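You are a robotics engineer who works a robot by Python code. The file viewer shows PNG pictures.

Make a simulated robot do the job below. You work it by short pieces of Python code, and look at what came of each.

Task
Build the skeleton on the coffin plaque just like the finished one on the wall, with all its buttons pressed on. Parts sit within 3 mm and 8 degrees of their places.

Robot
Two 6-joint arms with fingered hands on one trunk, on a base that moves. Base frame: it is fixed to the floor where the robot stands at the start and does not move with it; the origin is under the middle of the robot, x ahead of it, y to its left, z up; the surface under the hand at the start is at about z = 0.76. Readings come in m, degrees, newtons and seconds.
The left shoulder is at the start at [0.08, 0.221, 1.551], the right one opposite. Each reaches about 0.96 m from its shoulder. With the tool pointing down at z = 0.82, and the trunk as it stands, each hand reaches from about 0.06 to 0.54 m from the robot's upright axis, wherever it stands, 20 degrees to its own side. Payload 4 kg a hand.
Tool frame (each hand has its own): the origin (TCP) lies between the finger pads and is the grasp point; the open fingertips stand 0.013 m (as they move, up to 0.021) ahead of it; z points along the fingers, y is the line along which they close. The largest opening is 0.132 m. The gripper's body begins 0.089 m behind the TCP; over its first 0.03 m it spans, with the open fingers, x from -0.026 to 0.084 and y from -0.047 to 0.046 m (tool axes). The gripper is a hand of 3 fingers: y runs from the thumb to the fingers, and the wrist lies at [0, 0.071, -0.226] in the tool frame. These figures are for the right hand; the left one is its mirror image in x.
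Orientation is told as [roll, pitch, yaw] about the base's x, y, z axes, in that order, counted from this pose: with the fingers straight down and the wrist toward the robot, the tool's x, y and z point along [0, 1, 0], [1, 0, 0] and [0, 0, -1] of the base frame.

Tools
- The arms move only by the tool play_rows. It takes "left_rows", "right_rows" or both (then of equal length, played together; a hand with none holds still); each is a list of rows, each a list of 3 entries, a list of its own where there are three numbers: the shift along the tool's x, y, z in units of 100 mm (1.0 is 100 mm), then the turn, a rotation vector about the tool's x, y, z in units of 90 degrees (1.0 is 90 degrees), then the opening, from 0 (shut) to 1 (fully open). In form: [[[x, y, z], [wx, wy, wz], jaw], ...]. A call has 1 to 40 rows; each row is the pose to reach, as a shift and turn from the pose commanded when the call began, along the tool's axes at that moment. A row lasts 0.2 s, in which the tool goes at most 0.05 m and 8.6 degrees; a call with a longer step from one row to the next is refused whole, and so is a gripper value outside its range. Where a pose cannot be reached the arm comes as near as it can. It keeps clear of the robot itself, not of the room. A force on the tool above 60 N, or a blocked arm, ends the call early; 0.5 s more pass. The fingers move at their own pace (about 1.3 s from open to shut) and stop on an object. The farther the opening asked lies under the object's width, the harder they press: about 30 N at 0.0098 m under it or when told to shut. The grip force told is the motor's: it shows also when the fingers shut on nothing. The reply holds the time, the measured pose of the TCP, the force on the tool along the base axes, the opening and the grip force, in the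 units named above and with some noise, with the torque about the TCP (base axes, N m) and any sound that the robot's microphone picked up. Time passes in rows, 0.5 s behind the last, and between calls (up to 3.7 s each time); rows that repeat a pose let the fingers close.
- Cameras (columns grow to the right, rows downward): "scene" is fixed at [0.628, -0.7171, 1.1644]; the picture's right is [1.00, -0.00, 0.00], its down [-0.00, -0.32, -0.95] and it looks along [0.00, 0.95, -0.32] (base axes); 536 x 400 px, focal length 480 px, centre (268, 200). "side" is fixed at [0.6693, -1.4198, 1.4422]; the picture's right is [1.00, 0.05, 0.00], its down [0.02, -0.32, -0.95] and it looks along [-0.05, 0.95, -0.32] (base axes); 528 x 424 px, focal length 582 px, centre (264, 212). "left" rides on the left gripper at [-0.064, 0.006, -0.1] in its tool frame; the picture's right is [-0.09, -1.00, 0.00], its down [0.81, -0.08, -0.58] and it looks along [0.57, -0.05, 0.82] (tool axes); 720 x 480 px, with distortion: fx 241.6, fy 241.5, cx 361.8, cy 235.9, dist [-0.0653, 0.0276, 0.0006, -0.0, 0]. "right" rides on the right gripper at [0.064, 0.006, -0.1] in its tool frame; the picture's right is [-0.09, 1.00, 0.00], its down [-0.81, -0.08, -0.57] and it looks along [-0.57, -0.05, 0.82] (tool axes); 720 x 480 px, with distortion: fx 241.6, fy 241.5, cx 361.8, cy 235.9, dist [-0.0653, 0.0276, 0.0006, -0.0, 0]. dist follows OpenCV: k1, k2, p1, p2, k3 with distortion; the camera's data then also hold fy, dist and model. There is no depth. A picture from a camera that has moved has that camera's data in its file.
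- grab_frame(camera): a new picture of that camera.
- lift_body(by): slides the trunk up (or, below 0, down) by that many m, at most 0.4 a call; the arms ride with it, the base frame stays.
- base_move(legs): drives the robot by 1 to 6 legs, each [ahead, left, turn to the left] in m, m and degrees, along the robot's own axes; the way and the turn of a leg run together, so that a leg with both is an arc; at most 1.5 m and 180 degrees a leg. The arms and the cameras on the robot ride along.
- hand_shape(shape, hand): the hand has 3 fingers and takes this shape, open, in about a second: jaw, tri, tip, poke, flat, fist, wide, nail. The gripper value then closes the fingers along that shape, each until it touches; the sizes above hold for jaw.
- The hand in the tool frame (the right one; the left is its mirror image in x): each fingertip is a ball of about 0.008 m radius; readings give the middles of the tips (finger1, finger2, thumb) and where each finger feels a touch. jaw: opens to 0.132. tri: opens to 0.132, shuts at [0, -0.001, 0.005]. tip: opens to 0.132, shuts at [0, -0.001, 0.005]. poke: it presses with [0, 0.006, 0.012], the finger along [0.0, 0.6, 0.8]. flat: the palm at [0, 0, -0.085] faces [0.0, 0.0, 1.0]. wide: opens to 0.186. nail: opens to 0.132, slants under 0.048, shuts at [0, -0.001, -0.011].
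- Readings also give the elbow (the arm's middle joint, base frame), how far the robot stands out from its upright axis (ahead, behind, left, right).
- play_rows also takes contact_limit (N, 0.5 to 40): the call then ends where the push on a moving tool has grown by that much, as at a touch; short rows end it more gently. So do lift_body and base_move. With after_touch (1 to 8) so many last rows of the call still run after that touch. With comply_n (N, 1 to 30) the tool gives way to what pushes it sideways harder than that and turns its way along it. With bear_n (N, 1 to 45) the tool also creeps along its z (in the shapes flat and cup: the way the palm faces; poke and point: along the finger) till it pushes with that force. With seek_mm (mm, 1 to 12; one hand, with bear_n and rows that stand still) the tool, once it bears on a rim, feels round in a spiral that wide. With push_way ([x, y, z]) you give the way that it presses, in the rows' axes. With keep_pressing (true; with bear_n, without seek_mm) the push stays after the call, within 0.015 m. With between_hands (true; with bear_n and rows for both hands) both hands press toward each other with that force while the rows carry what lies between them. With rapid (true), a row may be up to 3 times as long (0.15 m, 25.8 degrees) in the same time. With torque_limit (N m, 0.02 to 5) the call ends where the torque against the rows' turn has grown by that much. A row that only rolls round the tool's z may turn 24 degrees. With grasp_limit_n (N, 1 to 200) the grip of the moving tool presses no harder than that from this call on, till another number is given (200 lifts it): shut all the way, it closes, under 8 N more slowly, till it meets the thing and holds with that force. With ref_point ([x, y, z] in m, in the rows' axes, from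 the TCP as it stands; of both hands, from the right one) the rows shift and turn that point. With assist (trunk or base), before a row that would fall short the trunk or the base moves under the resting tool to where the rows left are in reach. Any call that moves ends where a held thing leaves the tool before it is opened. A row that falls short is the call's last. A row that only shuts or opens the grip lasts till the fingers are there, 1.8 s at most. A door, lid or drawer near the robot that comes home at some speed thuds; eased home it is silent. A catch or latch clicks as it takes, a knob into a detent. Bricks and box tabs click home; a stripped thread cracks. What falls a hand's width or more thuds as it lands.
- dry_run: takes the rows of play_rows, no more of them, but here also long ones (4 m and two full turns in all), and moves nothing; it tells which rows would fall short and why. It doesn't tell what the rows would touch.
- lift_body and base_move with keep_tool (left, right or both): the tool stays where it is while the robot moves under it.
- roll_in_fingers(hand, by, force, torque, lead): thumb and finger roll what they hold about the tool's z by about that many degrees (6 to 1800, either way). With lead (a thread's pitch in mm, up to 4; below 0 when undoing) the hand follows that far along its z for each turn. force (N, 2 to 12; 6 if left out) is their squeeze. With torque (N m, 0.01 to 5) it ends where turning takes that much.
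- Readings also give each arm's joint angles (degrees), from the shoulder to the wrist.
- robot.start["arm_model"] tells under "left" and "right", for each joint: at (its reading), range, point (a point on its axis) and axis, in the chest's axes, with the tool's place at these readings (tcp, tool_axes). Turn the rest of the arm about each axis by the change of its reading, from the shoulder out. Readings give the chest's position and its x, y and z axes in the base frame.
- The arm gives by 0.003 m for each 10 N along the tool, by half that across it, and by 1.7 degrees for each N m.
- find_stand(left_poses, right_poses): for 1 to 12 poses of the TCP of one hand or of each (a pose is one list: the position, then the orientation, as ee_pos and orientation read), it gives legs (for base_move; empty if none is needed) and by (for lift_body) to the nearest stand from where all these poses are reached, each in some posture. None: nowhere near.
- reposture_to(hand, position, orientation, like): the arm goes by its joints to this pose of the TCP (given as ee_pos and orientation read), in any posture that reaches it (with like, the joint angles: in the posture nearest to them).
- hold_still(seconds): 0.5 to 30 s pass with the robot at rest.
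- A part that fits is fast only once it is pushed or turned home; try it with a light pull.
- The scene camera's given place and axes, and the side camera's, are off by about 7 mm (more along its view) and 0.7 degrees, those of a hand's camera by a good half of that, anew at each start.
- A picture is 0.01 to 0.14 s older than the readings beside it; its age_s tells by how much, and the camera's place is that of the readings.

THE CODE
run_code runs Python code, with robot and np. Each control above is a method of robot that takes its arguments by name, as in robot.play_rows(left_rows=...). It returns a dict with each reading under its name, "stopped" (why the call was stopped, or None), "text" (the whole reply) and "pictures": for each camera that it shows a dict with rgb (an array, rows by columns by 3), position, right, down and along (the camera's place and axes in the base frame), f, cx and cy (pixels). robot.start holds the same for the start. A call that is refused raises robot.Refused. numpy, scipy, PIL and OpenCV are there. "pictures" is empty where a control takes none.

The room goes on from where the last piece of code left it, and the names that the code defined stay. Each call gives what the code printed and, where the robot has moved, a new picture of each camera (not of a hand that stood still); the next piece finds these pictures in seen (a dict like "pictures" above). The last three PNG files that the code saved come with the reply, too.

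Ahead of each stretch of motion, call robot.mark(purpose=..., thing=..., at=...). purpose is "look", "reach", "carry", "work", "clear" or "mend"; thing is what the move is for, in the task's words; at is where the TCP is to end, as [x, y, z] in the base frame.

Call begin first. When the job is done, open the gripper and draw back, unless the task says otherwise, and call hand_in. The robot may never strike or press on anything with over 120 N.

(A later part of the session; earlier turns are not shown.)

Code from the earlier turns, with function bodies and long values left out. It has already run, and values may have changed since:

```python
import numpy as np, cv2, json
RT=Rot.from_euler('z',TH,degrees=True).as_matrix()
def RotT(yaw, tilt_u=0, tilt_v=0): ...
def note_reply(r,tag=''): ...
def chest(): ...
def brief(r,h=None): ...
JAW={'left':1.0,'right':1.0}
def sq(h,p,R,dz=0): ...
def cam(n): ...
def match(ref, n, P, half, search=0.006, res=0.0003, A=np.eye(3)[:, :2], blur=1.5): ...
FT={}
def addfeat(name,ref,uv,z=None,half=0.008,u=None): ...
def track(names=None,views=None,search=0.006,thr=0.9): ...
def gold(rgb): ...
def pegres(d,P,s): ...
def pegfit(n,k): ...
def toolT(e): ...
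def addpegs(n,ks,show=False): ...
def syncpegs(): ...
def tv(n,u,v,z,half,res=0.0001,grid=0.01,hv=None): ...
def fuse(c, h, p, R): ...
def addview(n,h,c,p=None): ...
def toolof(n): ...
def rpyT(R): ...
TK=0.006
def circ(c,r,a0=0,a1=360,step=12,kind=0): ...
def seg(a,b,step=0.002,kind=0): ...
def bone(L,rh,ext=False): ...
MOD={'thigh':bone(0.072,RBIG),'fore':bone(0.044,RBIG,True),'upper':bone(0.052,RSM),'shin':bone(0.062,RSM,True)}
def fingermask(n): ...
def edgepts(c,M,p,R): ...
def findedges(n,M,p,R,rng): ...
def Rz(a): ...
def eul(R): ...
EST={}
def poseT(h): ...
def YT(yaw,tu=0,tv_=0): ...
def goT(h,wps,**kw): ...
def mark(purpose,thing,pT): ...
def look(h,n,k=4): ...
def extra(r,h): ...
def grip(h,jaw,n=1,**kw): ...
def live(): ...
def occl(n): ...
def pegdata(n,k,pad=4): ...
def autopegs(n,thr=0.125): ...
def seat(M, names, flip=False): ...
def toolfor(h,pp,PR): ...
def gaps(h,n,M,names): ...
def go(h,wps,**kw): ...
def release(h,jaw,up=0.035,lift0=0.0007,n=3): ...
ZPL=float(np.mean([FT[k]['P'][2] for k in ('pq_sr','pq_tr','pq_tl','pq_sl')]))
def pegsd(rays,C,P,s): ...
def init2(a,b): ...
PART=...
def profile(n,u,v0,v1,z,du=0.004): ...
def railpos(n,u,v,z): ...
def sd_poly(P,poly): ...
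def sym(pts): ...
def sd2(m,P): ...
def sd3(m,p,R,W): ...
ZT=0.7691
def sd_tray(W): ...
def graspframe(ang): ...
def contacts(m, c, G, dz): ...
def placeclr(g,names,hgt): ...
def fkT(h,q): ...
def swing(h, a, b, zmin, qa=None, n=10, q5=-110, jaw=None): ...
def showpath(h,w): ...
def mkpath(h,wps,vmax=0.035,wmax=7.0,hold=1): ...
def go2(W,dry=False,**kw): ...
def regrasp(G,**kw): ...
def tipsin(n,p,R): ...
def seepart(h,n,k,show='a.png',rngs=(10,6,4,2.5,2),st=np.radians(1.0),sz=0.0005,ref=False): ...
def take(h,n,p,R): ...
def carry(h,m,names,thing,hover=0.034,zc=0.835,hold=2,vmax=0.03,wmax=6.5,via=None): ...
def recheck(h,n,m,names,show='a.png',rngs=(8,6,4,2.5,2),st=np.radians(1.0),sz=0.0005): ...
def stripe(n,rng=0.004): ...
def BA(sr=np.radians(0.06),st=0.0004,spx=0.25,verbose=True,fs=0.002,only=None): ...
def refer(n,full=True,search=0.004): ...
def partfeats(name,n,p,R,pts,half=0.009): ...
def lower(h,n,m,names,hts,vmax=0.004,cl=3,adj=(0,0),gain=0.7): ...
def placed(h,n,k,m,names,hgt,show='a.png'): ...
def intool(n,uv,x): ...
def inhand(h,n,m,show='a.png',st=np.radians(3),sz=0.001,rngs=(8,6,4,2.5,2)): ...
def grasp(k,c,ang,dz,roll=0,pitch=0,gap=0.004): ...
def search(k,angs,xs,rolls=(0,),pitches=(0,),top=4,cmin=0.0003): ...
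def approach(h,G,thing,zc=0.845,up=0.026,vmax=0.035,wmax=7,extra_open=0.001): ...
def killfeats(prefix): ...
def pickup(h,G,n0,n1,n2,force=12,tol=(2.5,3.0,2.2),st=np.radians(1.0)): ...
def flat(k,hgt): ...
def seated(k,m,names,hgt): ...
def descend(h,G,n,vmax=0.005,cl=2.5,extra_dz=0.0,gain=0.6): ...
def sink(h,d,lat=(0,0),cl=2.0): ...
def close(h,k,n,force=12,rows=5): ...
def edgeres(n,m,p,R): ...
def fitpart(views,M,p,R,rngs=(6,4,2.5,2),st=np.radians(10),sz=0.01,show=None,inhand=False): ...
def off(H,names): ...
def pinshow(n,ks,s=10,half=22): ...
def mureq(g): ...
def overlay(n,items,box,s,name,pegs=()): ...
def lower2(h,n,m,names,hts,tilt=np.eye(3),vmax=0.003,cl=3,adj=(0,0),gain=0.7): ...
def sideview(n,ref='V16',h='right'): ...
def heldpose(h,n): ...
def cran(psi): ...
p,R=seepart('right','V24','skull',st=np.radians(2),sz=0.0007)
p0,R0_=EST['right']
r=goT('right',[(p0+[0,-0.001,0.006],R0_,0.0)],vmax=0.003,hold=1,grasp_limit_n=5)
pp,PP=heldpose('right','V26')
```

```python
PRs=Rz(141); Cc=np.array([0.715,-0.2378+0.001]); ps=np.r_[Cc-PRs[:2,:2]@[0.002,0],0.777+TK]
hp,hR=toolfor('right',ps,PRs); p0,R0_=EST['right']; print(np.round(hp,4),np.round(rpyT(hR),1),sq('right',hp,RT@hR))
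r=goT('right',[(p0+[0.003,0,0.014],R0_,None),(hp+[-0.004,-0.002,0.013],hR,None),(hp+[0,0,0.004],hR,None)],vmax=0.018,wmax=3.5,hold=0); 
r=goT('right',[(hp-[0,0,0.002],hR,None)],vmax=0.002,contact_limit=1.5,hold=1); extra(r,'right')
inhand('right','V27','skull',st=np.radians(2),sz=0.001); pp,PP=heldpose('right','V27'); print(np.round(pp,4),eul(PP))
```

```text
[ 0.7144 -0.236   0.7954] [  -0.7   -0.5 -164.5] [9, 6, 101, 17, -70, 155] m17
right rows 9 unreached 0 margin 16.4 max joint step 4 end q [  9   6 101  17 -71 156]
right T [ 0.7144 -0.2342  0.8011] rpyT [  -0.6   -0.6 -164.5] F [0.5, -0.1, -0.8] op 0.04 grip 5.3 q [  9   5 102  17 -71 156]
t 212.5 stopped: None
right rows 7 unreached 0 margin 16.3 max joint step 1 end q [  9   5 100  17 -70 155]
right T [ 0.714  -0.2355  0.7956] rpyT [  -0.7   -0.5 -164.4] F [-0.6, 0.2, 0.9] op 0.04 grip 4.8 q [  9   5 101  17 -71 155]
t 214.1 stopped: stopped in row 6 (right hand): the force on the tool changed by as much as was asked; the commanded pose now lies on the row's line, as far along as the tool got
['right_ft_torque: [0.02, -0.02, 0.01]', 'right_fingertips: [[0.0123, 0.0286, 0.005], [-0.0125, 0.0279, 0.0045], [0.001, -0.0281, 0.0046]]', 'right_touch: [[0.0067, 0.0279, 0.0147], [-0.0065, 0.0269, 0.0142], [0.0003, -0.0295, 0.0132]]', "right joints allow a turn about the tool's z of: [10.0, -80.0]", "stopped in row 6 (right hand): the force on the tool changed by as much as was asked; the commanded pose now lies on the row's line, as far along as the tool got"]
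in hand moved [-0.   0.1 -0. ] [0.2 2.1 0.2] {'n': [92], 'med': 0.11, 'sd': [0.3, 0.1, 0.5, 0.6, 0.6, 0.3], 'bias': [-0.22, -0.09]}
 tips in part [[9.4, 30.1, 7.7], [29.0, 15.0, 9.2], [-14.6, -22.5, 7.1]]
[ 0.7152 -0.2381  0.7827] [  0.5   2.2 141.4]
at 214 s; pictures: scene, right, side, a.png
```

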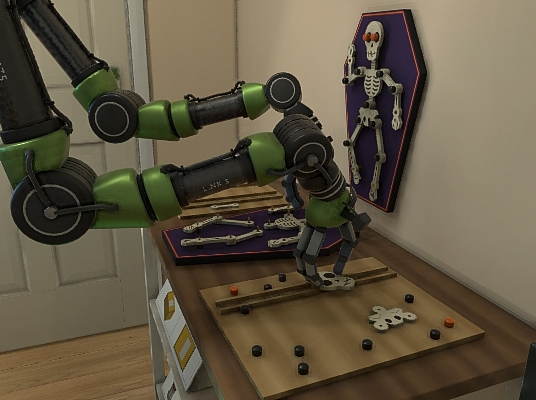

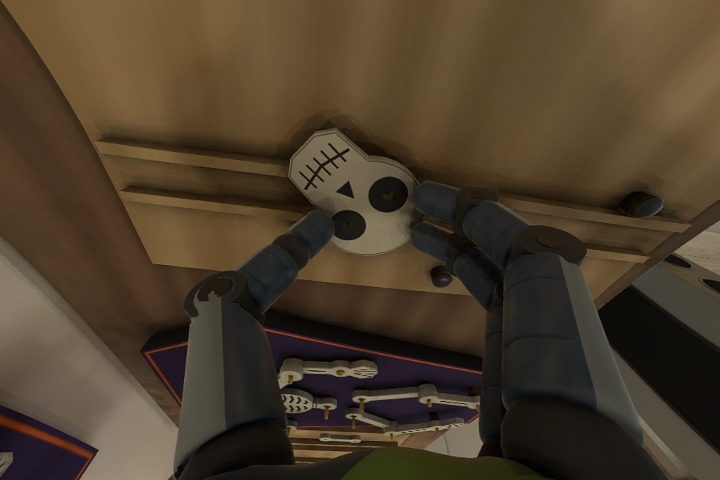

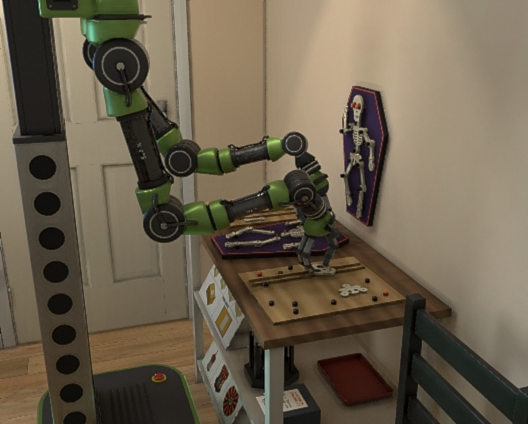

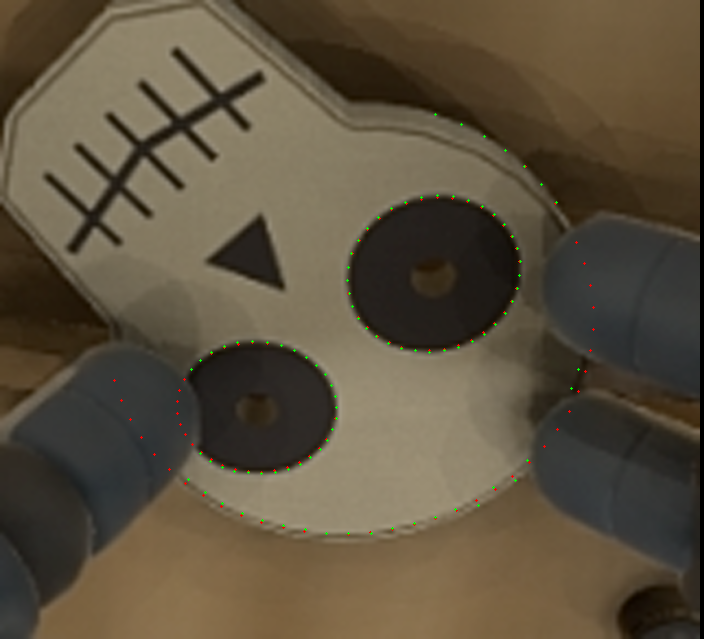

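```python
PART['skull']=('skull',np.r_[pp[:2],0.783],Rz(eul(PP)[2]))
G=grasp('skull',(0.0025,0),113,0.0008,gap=0.004); print(np.round(G['clr']*1e3,1),np.round(G['y']*1e3,1),G['open'],np.round(G['tcp'],4),np.round(rpyT(G['R'])),mureq(G),np.round(G['tips'][:,0,:2]*1e3).tolist())
NM=['eyeL','eyeR']; c,Rp=placeclr(G,NM,0.0117); print(np.round(c*1e3,1),np.round(rpyT(Rp)))
mark('reach','skull',G['tcp']); j=G['open']/0.132
p0,R0_=EST['right']
r=grip('right',j,2)
r=goT('right',[(G['tcp']+[0,0,0.013],G['R'],j)],vmax=0.004,wmax=7,hold=1); extra(r,'right')
p,R=seepart('right','V28','skull',ref=True,st=np.radians(0.4),sz=0.0004)
```

```text
[2.9 2.9 1.5] [ 35.5  35.1 -35.5] 0.06299999999999774 [ 0.7134 -0.2359  0.7858] [   0.    0. -106.] 0.04 [[-22.0, 27.0], [0.0, 36.0], [17.0, -33.0]]
[7.7 7.7 7.7] [  0.   0. 112.]
right T [ 0.7139 -0.236   0.7958] rpyT [  -0.7   -0.5 -164.4] F [0.5, -0.4, 0.7] op 0.0625 grip 0.1 q [  9   5 101  17 -71 155]
t 215.3 stopped: None
['right_mean force: [-0.13, 0.08, -0.03]', 'right_ft_torque: [0.0, -0.05, -0.03]', 'right_fingertips: [[0.0119, 0.0386, 0.0055], [-0.0122, 0.0387, 0.0043], [0.0, -0.0405, 0.0035]]', "right joints allow a turn about the tool's z of: [10.0, -80.0]"]
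right rows 12 unreached 0 margin 15.2 max joint step 7 end q [  14   14   91   41 -100  101]
right T [ 0.7135 -0.236   0.799 ] rpyT [  -0.1    0.2 -106. ] F [-0.3, 0.6, 0.1] op 0.0625 grip 0.0 q [  14   13   91   41 -100  101]
t 217.8 stopped: None
['right_ft_torque: [-0.03, 0.0, -0.01]', 'right_fingertips: [[0.0119, 0.0386, 0.0055], [-0.0122, 0.0387, 0.0043], [0.0, -0.0405, 0.0035]]', "right joints allow a turn about the tool's z of: [70.0, -20.0]"]
  V28 3 pts rms 0.37 worst tr_a 0.6; 6 line pts rms 0.09 e [ 0.   -0.12 -0.02] [-0.8  0.2  0. ]
skull moved [ 1.4  0.4 -0.1] [-0.   0.1 -0. ] {'n': [108], 'med': 0.07, 'sd': [0.1, 0.1, 0.3, 0.3, 0.3, 0.3], 'bias': [-0.06, 0.09]} 
 tips in part [[-22.4, 32.0, 10.5], [-0.2, 41.3, 11.8], [18.9, -36.5, 12.9]]
at 218 s; pictures: scene, right, side, a.png
```

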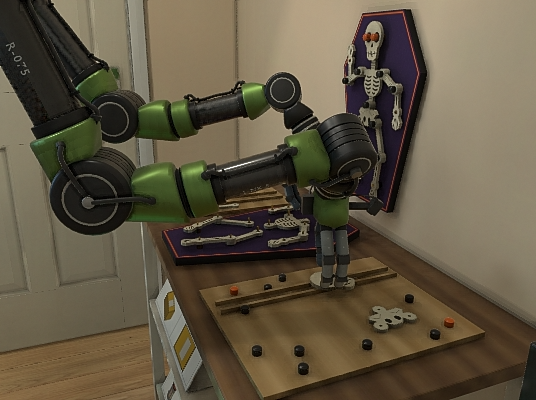

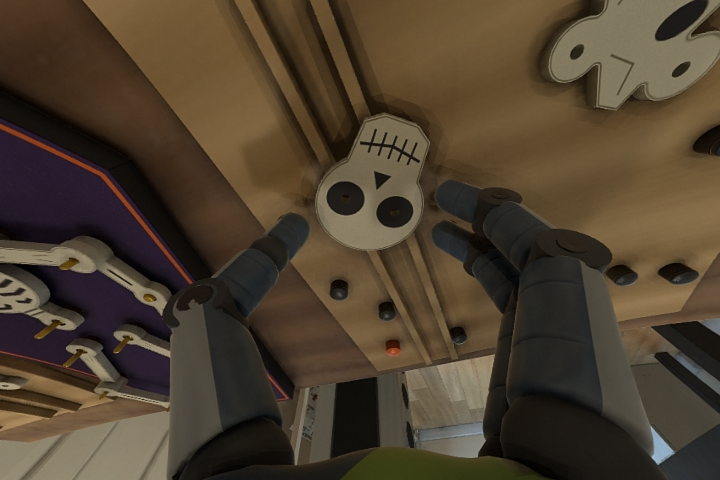

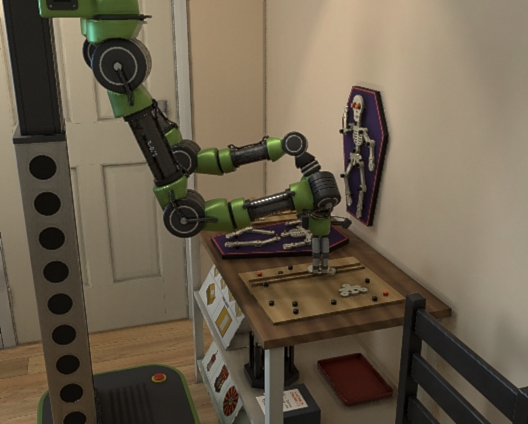

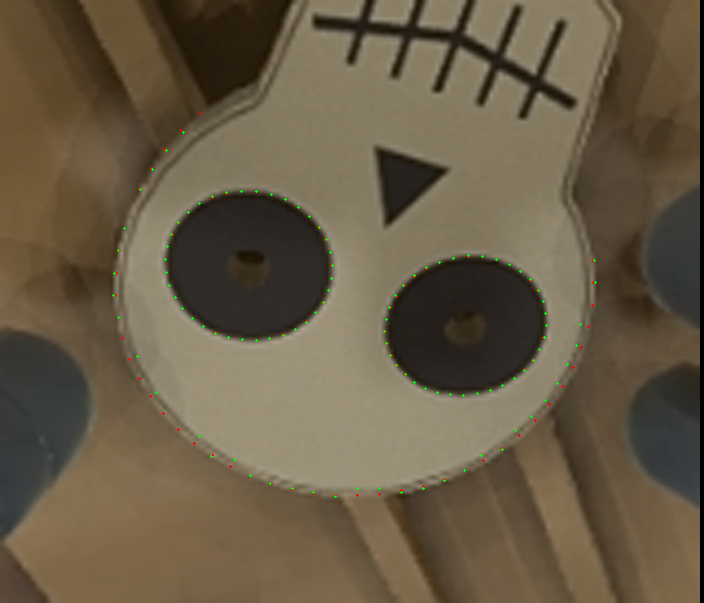

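```python
PART['skull']=('skull',p,R); G=regrasp(G,dz=0.0005); print(np.round(G['clr']*1e3,1))
ok=pickup('right',G,'V28','V29','V30',force=12,tol=(2.5,3.0,2.0)); print(ok)
```

```text
[2.5 2.5 1. ]
right rows 6 unreached 0 margin 15.7 max joint step 1 end q [ 14  14  88  40 -98  99]
right T [ 0.7152 -0.2368  0.7858] rpyT [   0.3    0.2 -105.4] F [-0.6, -0.4, -0.2] op 0.0625 grip 0.0 q [ 14  13  89  41 -98  99]
t 219.3 stopped: None
['right_ft_torque: [0.03, -0.01, 0.02]', 'right_fingertips: [[0.0119, 0.0386, 0.0055], [-0.0122, 0.0387, 0.0043], [0.0, -0.0405, 0.0035]]', "right joints allow a turn about the tool's z of: [70.0, -30.0]"]
skull moved [-0.2 -0.7  0.3] [0.2 0.1 0. ] {'n': [110], 'med': 0.08, 'sd': [0.1, 0.1, 0.2, 0.3, 0.3, 0.3], 'bias': [-0.08, 0.23]} 
 tips in part [[-23.7, 30.6, -3.4], [-1.6, 40.2, -2.3], [18.4, -37.4, -0.8]]
tips off plan (tool axes) [ 0.  -0.4 -0.7] heights over mid [-0.4  0.7  2.2]
right T [ 0.7151 -0.2367  0.7858] rpyT [   0.3    0.2 -105.4] F [0.2, -0.2, -0.5] op 0.0522 grip 11.8 q [ 14  13  89  41 -98  99]
t 220.7 stopped: None
['right_mean force: [-0.14, 0.26, 0.04]', 'right_ft_torque: [0.02, 0.03, 0.03]', 'right_fingertips: [[0.012, 0.0342, 0.0047], [-0.012, 0.0335, 0.0048], [0.0, -0.0356, 0.0044]]', 'right_touch: [[0.01, 0.0289, 0.0056], [-0.0102, 0.0276, 0.0052], [0.0008, -0.0284, 0.0039]]', "right joints allow a turn about the tool's z of: [70.0, -30.0]"]
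skull moved [-0.1 -0.9  0.2] [ 0.1 -0.3  0.1] {'n': [107], 'med': 0.07, 'sd': [0.2, 0.1, 0.3, 0.5, 0.5, 0.3], 'bias': [-0.14, 0.19]} 
 tips in part [[-21.4, 25.7, -2.7], [1.0, 34.5, -3.0], [17.1, -33.8, -2.0]]
True
at 221 s; pictures: scene, right, side, a.png
```

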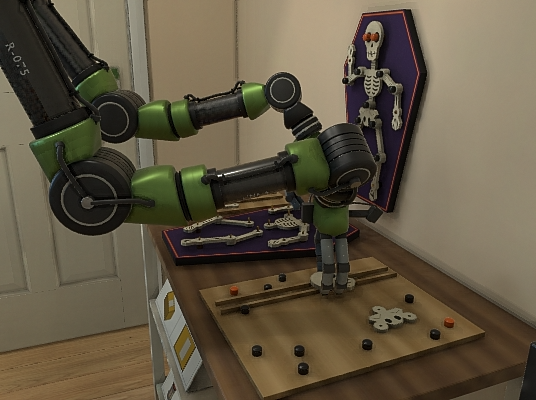

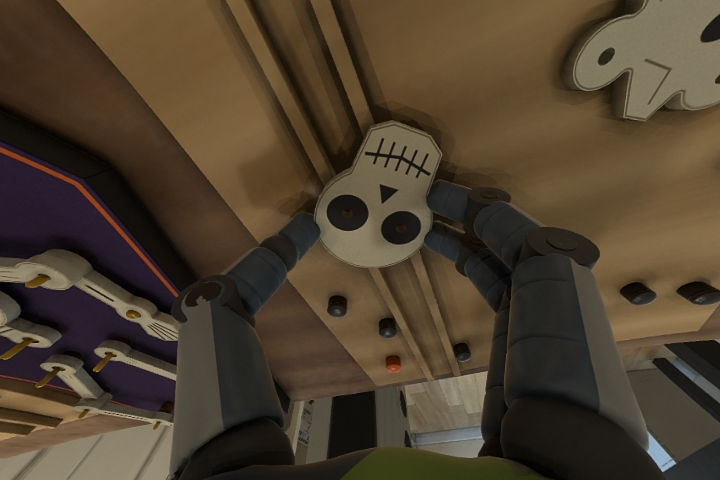

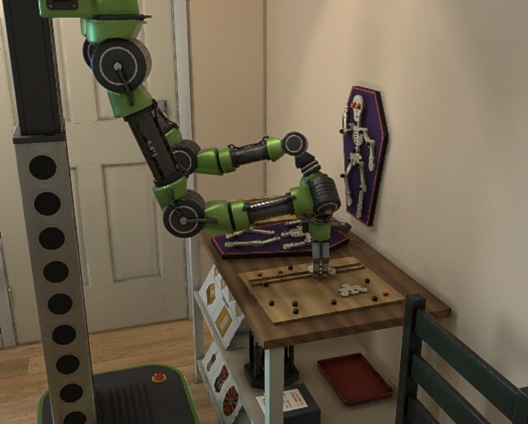

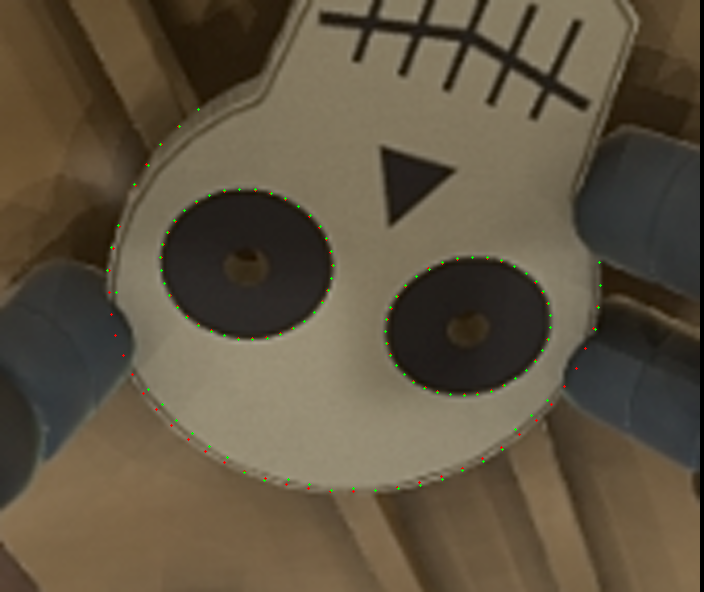

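```python
del PART['skull']
xy,PR=seat(MOD['skull'],NM); hp,hR=toolfor('right',np.r_[xy,ZPL+0.034+TK],PR); print(np.round(hp,4),np.round(rpyT(hR),1),sq('right',hp,RT@hR),sq('right',hp-[0,0,0.023],RT@hR),sq('right',hp-[0,0,0.023],RT@hR,-0.03))
p0,R0_=EST['right']; a=(p0+[-0.005,0,0.04],R0_); b=(np.array([0.74,-0.04,0.865]),hR)
w=swing('right',a,b,0.885,n=10)
def showp(h,w):
    sx=1 if h=='right' else -1
    for p,R,j in w: print('   ',np.round(p,3),np.round(rpyT(R)),'tilt %.0f'%np.degrees(np.arccos(-R[2,2])),'wrist',np.round(p+R@[0,0.071,-0.226],2),'cam',np.round(p+R@[sx*0.085,0.006,-0.1],2))
showp('right',w)
W=[(a[0],a[1],None)]+w
goT('right',W,vmax=0.04,wmax=8,dry=True)
goT('left',[(np.array([0.77,0.02,0.875]),EST['left'][1],None),(np.array([0.64,0.42,0.91]),YT(130),None)],vmax=0.045,dry=True)
```

```text
[0.853  0.0218 0.8201] [  0.4   0.4 112.4] [-26, 52, 30, -41, -86, -83] m28 none [-26, 51, 33, -40, -88, -84] m27
    [ 0.713 -0.217  0.856] [ 12.  -1. -85.] tilt 12 wrist [ 0.67 -0.29  1.08] cam [ 0.77 -0.21  0.97]
    [ 0.716 -0.197  0.881] [ 26. -10. -70.] tilt 28 wrist [ 0.63 -0.26  1.09] cam [ 0.74 -0.17  1.01]
    [ 0.719 -0.178  0.884] [ 31. -24. -54.] tilt 38 wrist [ 0.62 -0.23  1.09] cam [ 0.71 -0.13  1.  ]
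    [ 0.722 -0.158  0.884] [ 24. -40. -32.] tilt 45 wrist [ 0.61 -0.2   1.09] cam [ 0.68 -0.09  0.99]
    [ 0.725 -0.138  0.884] [  1. -48.   6.] tilt 48 wrist [ 0.6  -0.15  1.09] cam [ 0.65 -0.06  0.96]
    [ 0.728 -0.119  0.884] [-24. -40.  43.] tilt 45 wrist [ 0.61 -0.11  1.09] cam [ 0.62 -0.05  0.93]
    [ 0.731 -0.099  0.884] [-31. -24.  66.] tilt 38 wrist [ 0.62 -0.06  1.09] cam [ 0.61 -0.06  0.93]
    [ 0.734 -0.079  0.882] [-26. -10.  81.] tilt 27 wrist [ 0.64 -0.03  1.1 ] cam [ 0.62 -0.06  0.94]
    [ 0.737 -0.06   0.872] [-13.  -1.  95.] tilt 13 wrist [0.68 0.   1.09] cam [ 0.63 -0.07  0.95]
    [ 0.74  -0.04   0.865] [  0.   0. 112.] tilt 0 wrist [0.71 0.03 1.09] cam [ 0.66 -0.07  0.97]
right rows 34 unreached 0 margin 4.3 max joint step 7 end q [ -25   24   86  -43 -107 -102]
right hand would fall short: row 30, 31, 32, 33, 34 (row 30: the arm would meet the other arm; short by 0.009 m and 10.0 degrees; no clear posture reaches the last pose from here; it does with the base 0.071 m ahead and 0.071 to the left; it does with the tool turned by [22.0, 20.0, 0.0] degrees about the base axes; with assist the robot looks for a place from which the rows are in reach)
left rows 13 unreached 0 margin 4.1 max joint step 7 end q [  32   12  112   43 -111  118]
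every row is in reach
at 221 s; pictures: scene, side
```

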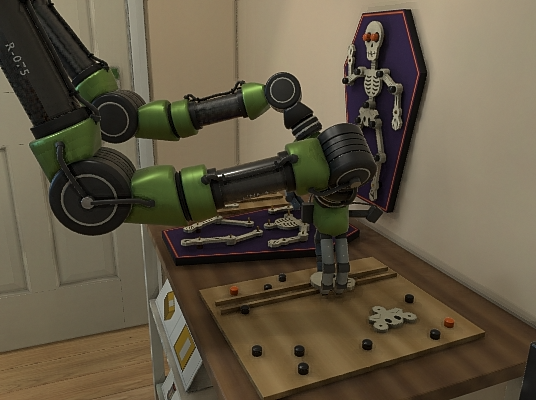

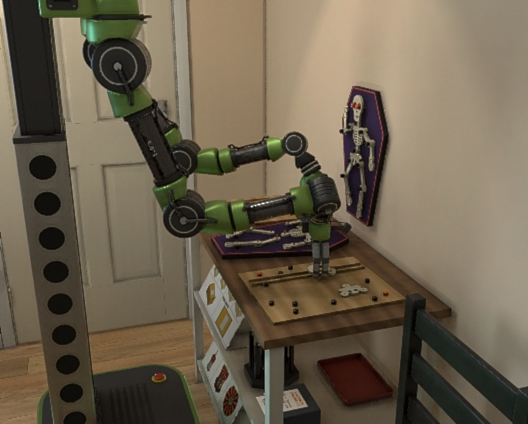

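```python
print({k:np.round(FT[k]['P'],3).tolist() for k in FT if k.startswith('w_')})
PK=np.array([0.66,0.42,0.90]); mark('clear','upper arm',PK)
r=goT('left',[(np.array([0.77,0.03,0.87]),EST['left'][1],None),(PK,YT(140),0.5)],vmax=0.045,hold=1)
goT('right',W+[(np.r_[hp[:2]-[0.012,0],0.866],hR,None)],vmax=0.04,wmax=8,dry=True)
```

```text
{'w_br': [0.943, -0.079, 0.824], 'w_bl': [0.944, 0.066, 0.825], 'w_f1': [0.925, -0.047, 0.855], 'w_f2': [0.926, 0.021, 0.875], 'w_pel': [0.925, -0.007, 1.013], 'w_rib': [0.931, -0.005, 1.079]}
left rows 14 unreached 0 margin 12.0 max joint step 7 end q [  30   12  110   39 -103  125]
left T [0.6605 0.4215 0.8986] rpyT [  0.2   0.  140. ] F [0.1, 0.4, 0.0] op 0.0651 grip 0.1 q [  30   12  110   39 -103  125]
t 223.9 stopped: None
right rows 37 unreached 0 margin 4.2 max joint step 12 end q [-26  46  49 -41 -96 -91]
every row is in reach
at 224 s; pictures: scene, left, side
```

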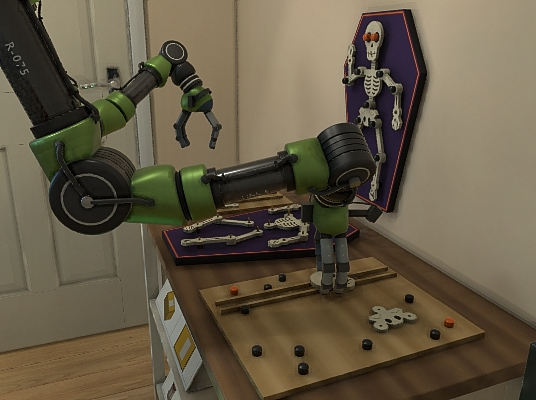

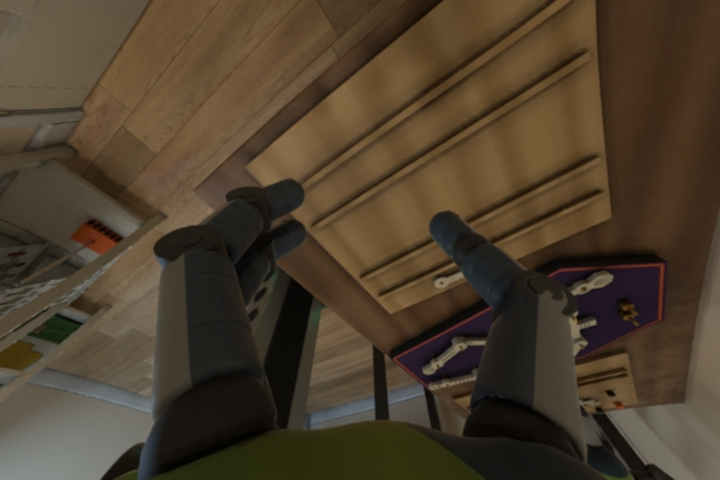

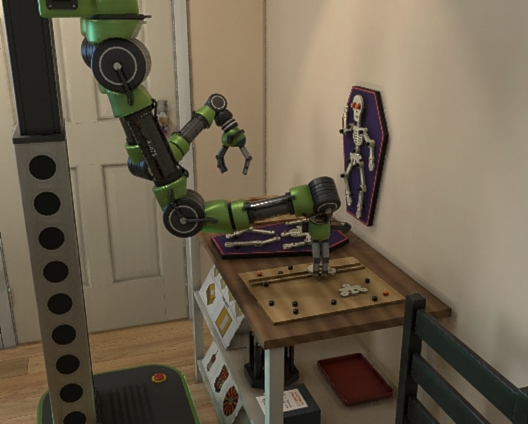

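```python
mark('carry','skull',hp-[0,0,0.022])
r=goT('right',W+[(np.r_[hp[:2]-[0.002,0],0.863],hR,None)],vmax=0.04,wmax=8,hold=1); extra(r,'right')
print(chest()[0])
r=note_reply(robot.lift_body(by=-0.04)); brief(r); print(chest()[0]); EST['right']=poseT('right'); EST['left']=poseT('left')
H=recheck('right','V31','skull',NM,st=np.radians(1.5),sz=0.0007); print(off(H,NM))
```

```text
right rows 38 unreached 0 margin 4.2 max joint step 13 end q [-25  49  44 -40 -94 -89]
right T [0.8515 0.0209 0.8625] rpyT [  0.6   0.4 112.6] F [-0.6, -0.4, -0.1] op 0.0522 grip 12.4 q [-25  47  46 -41 -95 -90]
t 232.6 stopped: None
['right_ft_torque: [0.01, 0.04, 0.01]', 'right_fingertips: [[0.012, 0.0342, 0.0047], [-0.012, 0.0335, 0.0048], [-0.0001, -0.034, 0.0041]]', 'right_touch: [[0.0096, 0.029, 0.0052], [-0.0105, 0.0294, 0.0058], [0.0001, -0.0274, 0.0045]]', "right joints allow a turn about the tool's z of: [20.0, -80.0]"]
[0.1432 0.0862 1.3332]
left T [0.6611 0.4209 0.8583] rpyT [  0.2   0.  140. ] F [0.4, 0.0, -0.2] op 0.0652 grip 0.2 q [  30   12  110   39 -103  125]
right T [0.852  0.0216 0.8234] rpyT [  0.6   0.4 112.6] F [-1.0, -0.5, -0.6] op 0.0522 grip 12.0 q [-25  47  46 -41 -95 -90]
t 233.8 stopped: None
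[0.1425 0.0871 1.2941]
  V31 5 pts rms 0.12 worst tr_c 0.2; 8 line pts rms 0.04 e [ 0.    0.01 -0.01] [-0.  -0.2  0.1]
in hand moved [0.2 0.  0.1] [-0.2 -0.4 -0.4] {'n': [102], 'med': 0.06, 'sd': [0.2, 0.0, 0.3, 0.4, 0.4, 0.3], 'bias': [-0.09, 0.24]}
part [-0.4 -0.3 -0.9] hole bottoms minus pegs (mm): [[-1.8, -0.3, 36.7], [-1.9, -0.3, 36.9]]
[[-1.75200711 -0.29003337]
 [-1.86868424 -0.2946523 ]]
at 234 s; pictures: scene, right, left, side, a.png
```

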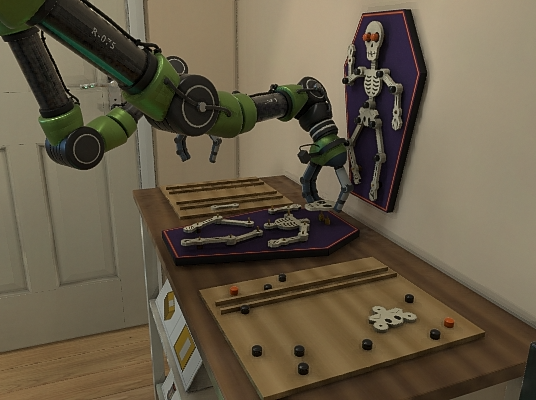

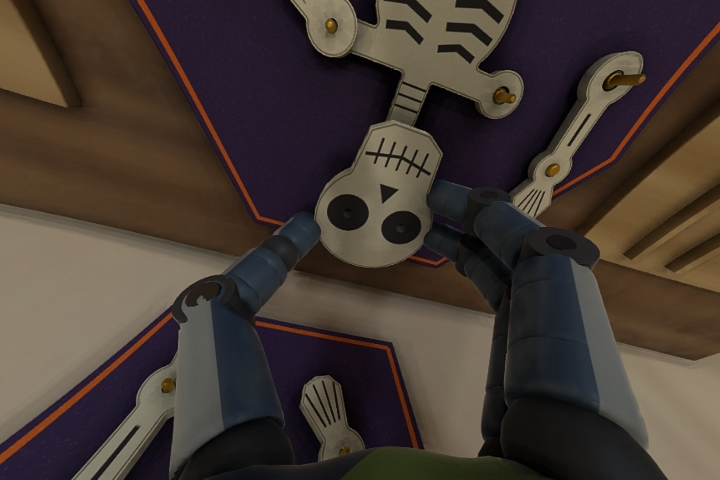

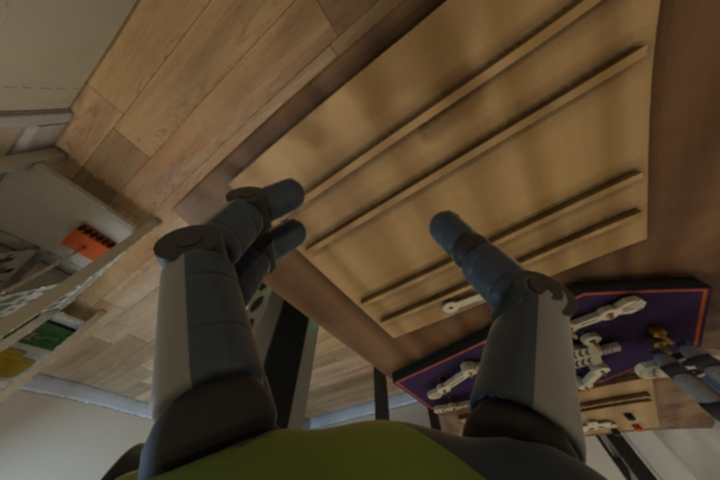

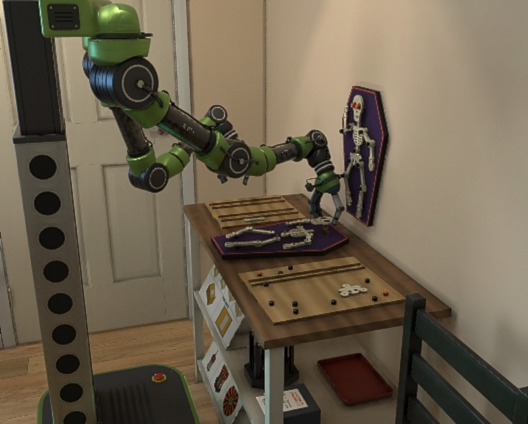

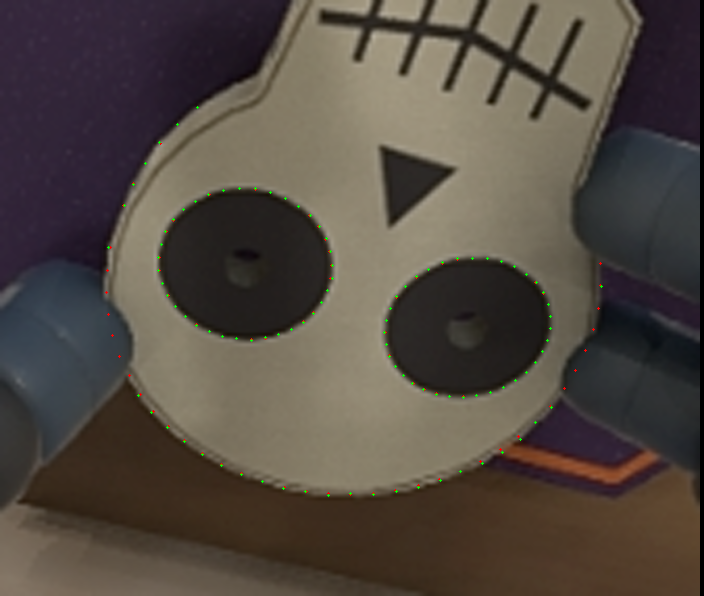

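```python
r=lower2('right','V31','skull',NM,[0.0265],vmax=0.003,cl=2.5,gain=0.85)
H=recheck('right','V32','skull',NM,st=np.radians(0.7),sz=0.0004); print(off(H,NM))
pinshow('V32',['shR','shL','elL'],s=7)
```

```text
right rows 7 unreached 0 margin 21.3 max joint step 3 end q [-25  49  40 -40 -92 -88]
right T [0.8535 0.0228 0.8129] rpyT [  0.8  -0.2 112.6] F [0.4, -0.9, 0.1] op 0.0522 grip 11.8 q [-25  48  43 -40 -93 -89]
t 235.3 stopped: None
['right_ft_torque: [-0.03, -0.01, -0.02]', 'right_fingertips: [[0.012, 0.0342, 0.0047], [-0.012, 0.0335, 0.0048], [-0.0001, -0.034, 0.0041]]', 'right_touch: [[0.0108, 0.0296, 0.0053], [-0.0101, 0.0294, 0.0047], [0.0009, -0.0278, 0.0048]]', "right joints allow a turn about the tool's z of: [20.0, -80.0]"]
  V32 6 pts rms 0.15 worst tr_c 0.3; 7 line pts rms 0.04 e [-0.03 -0.04  0.02] [-0.6  0.1  0.2]
in hand moved [ 0.  -0.1 -0. ] [-0. -0. -0.] {'n': [102], 'med': 0.06, 'sd': [0.2, 0.0, 0.3, 0.4, 0.4, 0.3], 'bias': [-0.09, 0.23]}
part [ 0.1  0.2 -0.9] hole bottoms minus pegs (mm): [[0.3, -0.3, 27.0], [0.2, -0.3, 27.0]]
[[ 0.32636979 -0.30019294]
 [ 0.19338695 -0.30458455]]
at 235 s; pictures: scene, right, side, a.png, b.png
```

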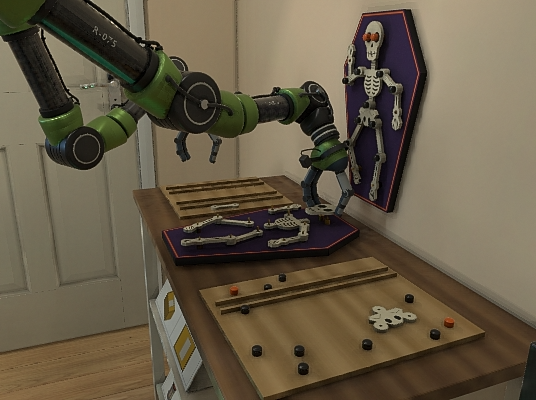

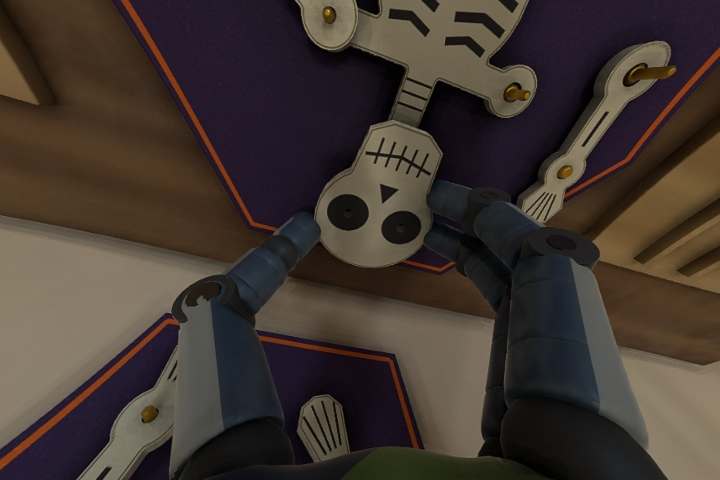

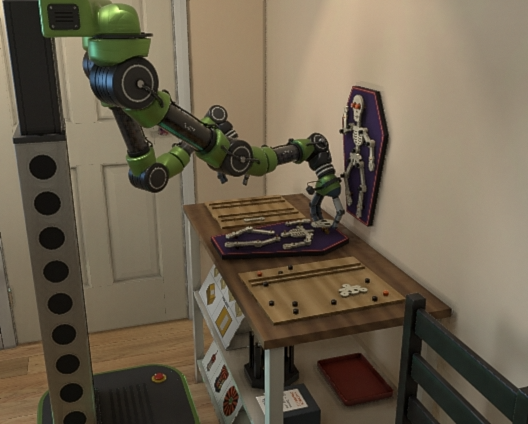

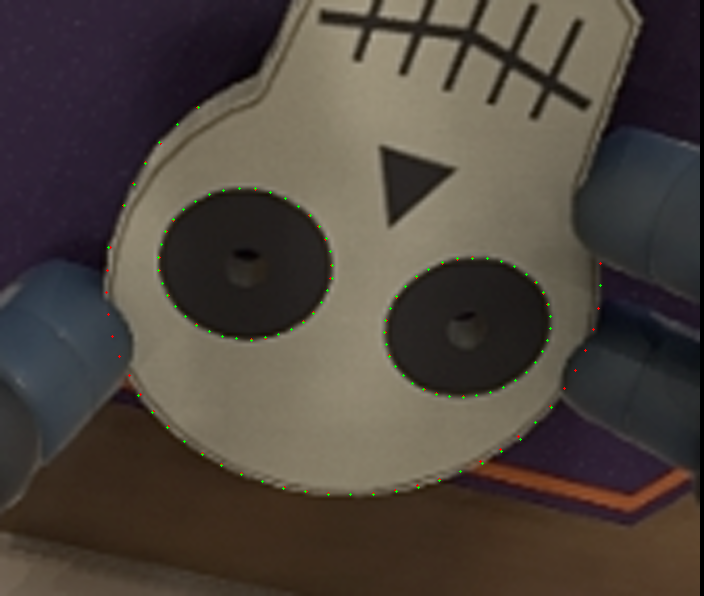

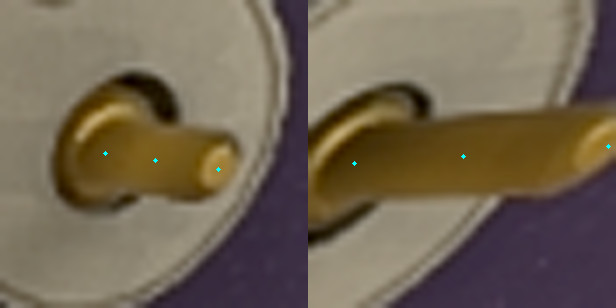

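```python
r=lower2('right','V32','skull',NM,[0.020,0.0112],vmax=0.0025,cl=2.5,gain=0.5)
H=recheck('right','V33','skull',NM,st=np.radians(1),sz=0.0004); print(off(H,NM))
```

```text
right rows 10 unreached 0 margin 23.1 max joint step 4 end q [-25  50  36 -40 -89 -86]
right T [0.8526 0.0214 0.7976] rpyT [  0.4   0.2 113.1] F [-0.3, -0.3, 1.5] op 0.0522 grip 11.7 q [-25  48  41 -40 -91 -88]
t 237.5 stopped: None
['right_ft_torque: [0.02, 0.0, -0.02]', 'right_fingertips: [[0.012, 0.0342, 0.0047], [-0.012, 0.0335, 0.0048], [-0.0001, -0.034, 0.0041]]', 'right_touch: [[0.0096, 0.0297, 0.0048], [-0.0095, 0.0291, 0.005], [0.0018, -0.0282, 0.0043]]', "right joints allow a turn about the tool's z of: [10.0, -80.0]"]
  V33 5 pts rms 0.10 worst pq_tr 0.2; 8 line pts rms 0.03 e [-0.03 -0.01  0.01] [-0.   0.6  0.7]
in hand moved [-0.1  0.1 -0.1] [ 0.1 -0.   0. ] {'n': [102], 'med': 0.07, 'sd': [0.2, 0.0, 0.3, 0.4, 0.4, 0.3], 'bias': [-0.08, 0.24]}
part [-0.  -0.3 -0.4] hole bottoms minus pegs (mm): [[-0.6, -0.4, 11.4], [-0.4, -0.4, 11.4]]
[[-0.55573746 -0.43739646]
 [-0.42954626 -0.44498667]]
at 238 s; pictures: scene, right, side, a.png
```

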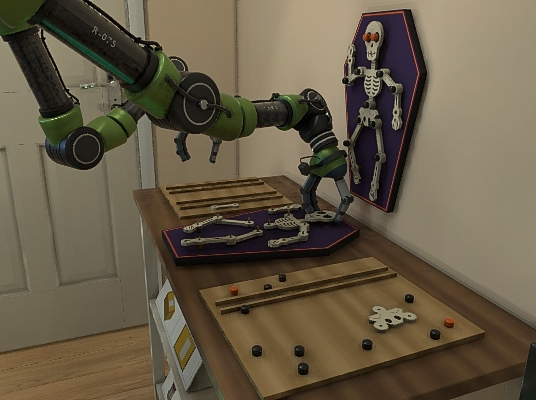

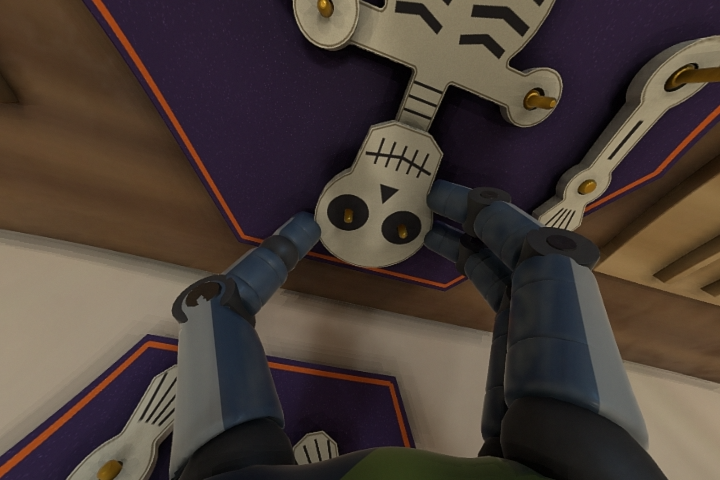

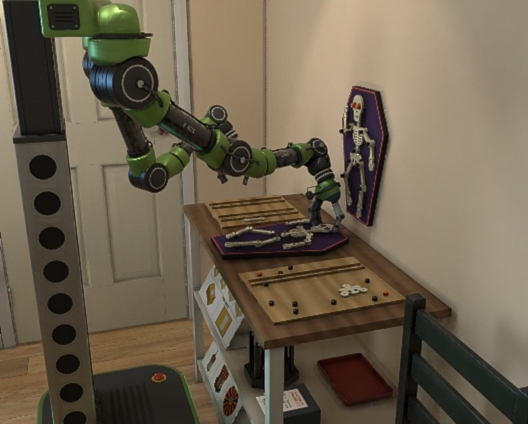

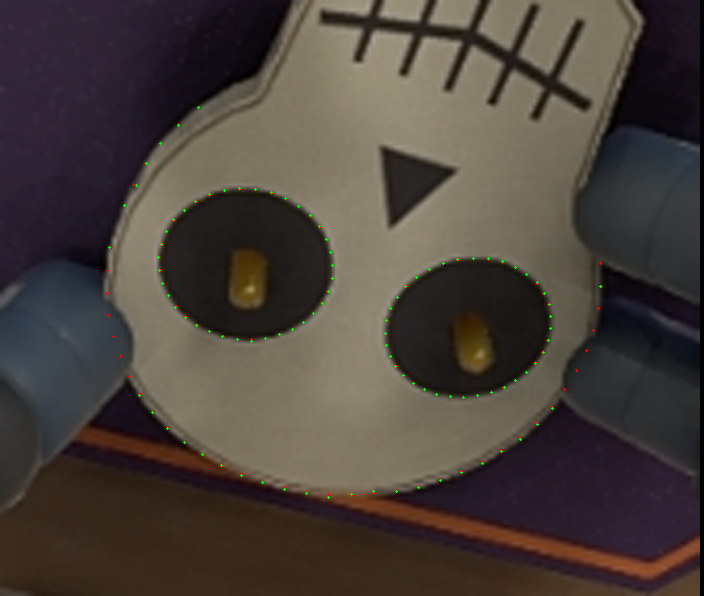

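```python
mark('clear','skull',EST['right'][0]+np.array([0,0,0.035]))
release('right',0.49,0.035,lift0=0.0004,n=2)
placed('right','V34','skull','skull',NM,0.0114)
seated('skull','skull',NM,0.0114)
for psi in (165,177,185): print(psi,sq('right',np.array([0.675,0.2215,0.787]),RotT(psi)),sq('right',np.array([0.675,0.2215,0.82]),RotT(psi)))
for psi in (110,114.7,120): print('place',psi,sq('right',np.array([0.769,0.089,0.807]),RotT(psi)),sq('right',np.array([0.769,0.089,0.83]),RotT(psi)))
m,p,R=PART['upA']
for vs in (['M9'],['M10'],['M14'],['M29'],['M32'],['M36'],['M43'],['M51']):
    try:
        p1,R1,info=fitpart(vs,MOD[m],p,R,st=np.radians(0.3),sz=0.0002); print(vs,np.round(p1,4),eul(R1),info['n'],info['med'])
    except Exception as e: print(vs,e)
```

```text
right T [0.8526 0.0224 0.8322] rpyT [  0.3   0.2 113.1] F [-0.1, -0.4, 0.2] op 0.064 grip 0.0 q [-25  47  48 -40 -96 -92]
t 239.7 stopped: None
['right_ft_torque: [-0.01, -0.02, 0.0]', 'right_fingertips: [[0.0123, 0.0398, 0.0041], [-0.0115, 0.0392, 0.0053], [0.0008, -0.0405, 0.0042]]', "right joints allow a turn about the tool's z of: [30.0, -80.0]"]
  V34 5 pts rms 0.11 worst tr_c 0.2; 10 line pts rms 0.03 e [-0.04  0.01 -0.02] [-0.2  0.4  0.1]
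skull [ 0.2  0.3 -0.4] {'n': [114], 'med': 0.06, 'sd': [0.2, 0.1, 0.5, 0.6, 0.6, 0.3], 'bias': [-0.07, 0.21]} 
 holes minus pegs [[-0.7, -0.3, 11.6], [-0.6, -0.3, 11.5]]
165 [-49, 30, 70, -36, -82, -116] m33 [-49, 31, 74, -36, -86, -119] m29
177 [-49, 28, 73, -31, -76, -128] m39 [-49, 29, 78, -31, -81, -130] m34
185 [-48, 27, 75, -27, -73, -136] m36 [-48, 28, 80, -27, -77, -138] m34
place 110 [-34, 39, 57, -40, -105, -83] m10 [-34, 40, 61, -41, -107, -86] m8
place 114.7 [-34, 38, 60, -40, -102, -88] m13 [-34, 39, 63, -41, -105, -90] m10
place 120 [-34, 37, 62, -41, -100, -92] m15 [-34, 37, 65, -41, -102, -95] m13
['M9'] [0.6747 0.2213 0.775 ] [ 2.3  0.  -3.3] [97] 0.13
['M10'] [0.6747 0.2215 0.775 ] [ 2.3  0.  -3.3] [97] 0.13
['M14'] [0.6749 0.2213 0.775 ] [ 2.3  0.  -3.4] [96] 0.09
['M29'] [0.6746 0.2212 0.775 ] [ 2.3 -0.  -3.4] [81] 0.09
['M32'] [0.6714 0.2247 0.775 ] [ 2.3 -0.  -2.5] [15] 0.17
['M36'] [0.6746 0.2214 0.775 ] [ 2.3 -0.1 -3.4] [84] 0.08
['M43'] [0.6751 0.2201 0.775 ] [ 2.2  0.1 -6.2] [41] 0.15
['M51'] [0.6646 0.2426 0.775 ] [ 1.6 -1.7 43.3] [16] 0.07
at 240 s; pictures: scene, right, side, a.png
```

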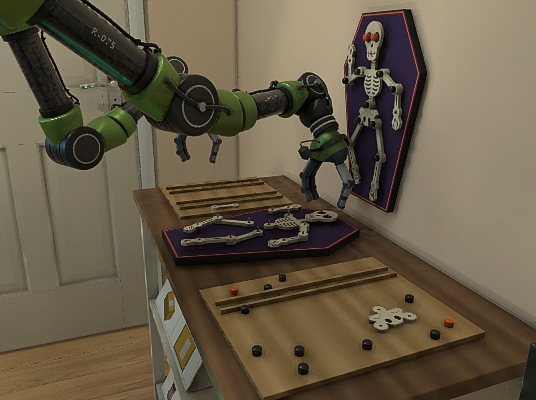

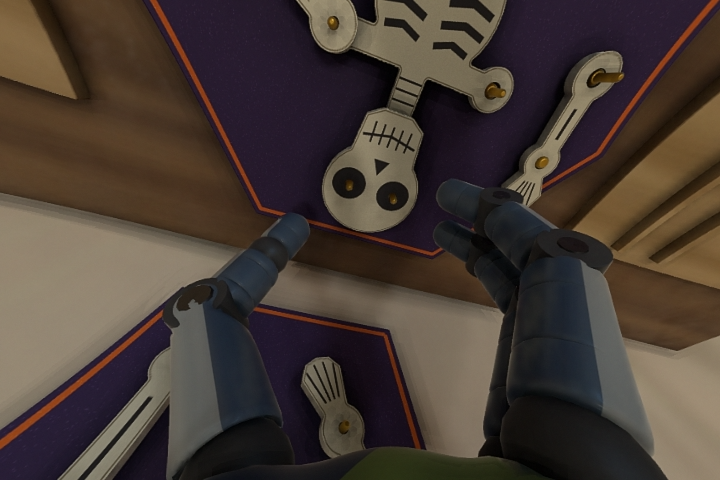

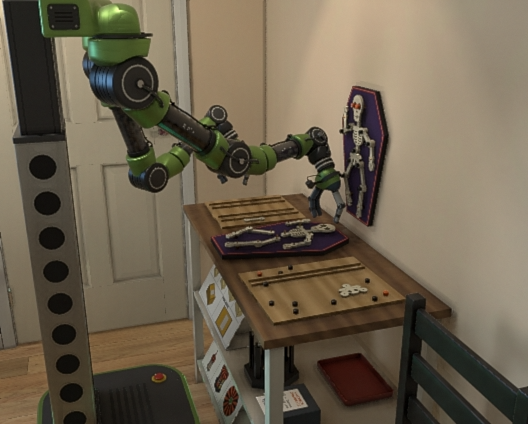

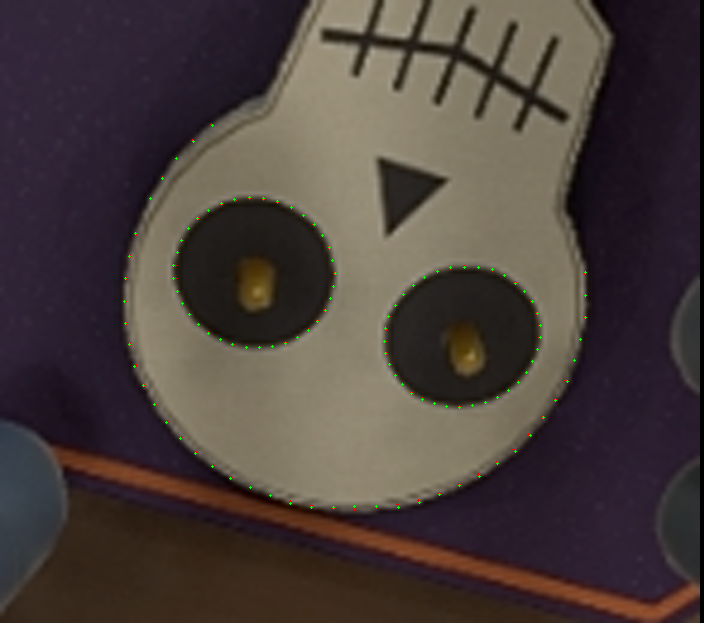

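```python
PART['upA']=('upper',np.array([0.6747,0.2213,0.775]),Rz(-3.4)); killfeats('uA_')
def lenw():
    m,p,R=PART['upA']; Rt=YT(eul(R)[2]+180); return np.r_[(p-0.0016*Rt[:,1])[:2],ZT+0.0142],Rt
t,Rt=lenw(); mark('reach','upper arm',t); p0,R0_=EST['right']; j=0.0735/0.132
r=goT('right',[(p0+[-0.03,0.025,0.018],R0_,None),(t+[0.015,-0.02,0.055],Rt,j),(t+[0,0,0.018],Rt,j)],vmax=0.035,wmax=7,hold=2); extra(r,'right')
p,R=seepart('right','V35','upA',ref=True,st=np.radians(0.4),sz=0.0003)
```

```text
right rows 16 unreached 0 margin 14.6 max joint step 6 end q [ -48   29   75  -31  -78 -128]
right T [0.6767 0.219  0.8023] rpyT [  0.    0.1 176.7] F [-0.9, 0.5, 0.3] op 0.0721 grip 0.0 q [ -48   28   77  -31  -79 -129]
t 242.9 stopped: None
['right_mean force: [-0.34, -0.23, 0.0]', 'right_ft_torque: [-0.02, 0.0, 0.01]', 'right_fingertips: [[0.012, 0.044, 0.0045], [-0.0119, 0.0441, 0.0051], [0.0006, -0.0456, 0.0037]]', "right joints allow a turn about the tool's z of: [80.0, -40.0]"]
  V35 1 pts rms 0.22 worst pq_sl 0.2; 4 line pts rms 0.10 e [-0.05 -0.01 -0.07] [-0.4  1.2  0.1]
upA moved [-0.1  0.2  0. ] [ 0.1 -0.  -0.1] {'n': [100], 'med': 0.06, 'sd': [0.1, 0.1, 0.2, 0.4, 0.4, 0.3], 'bias': [-0.01, 0.42]} 
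 tips in part [[-41.4, -13.5, 21.8], [-41.5, 10.4, 21.1], [48.2, -2.0, 22.7]]
at 243 s; pictures: scene, right, side, a.png
```

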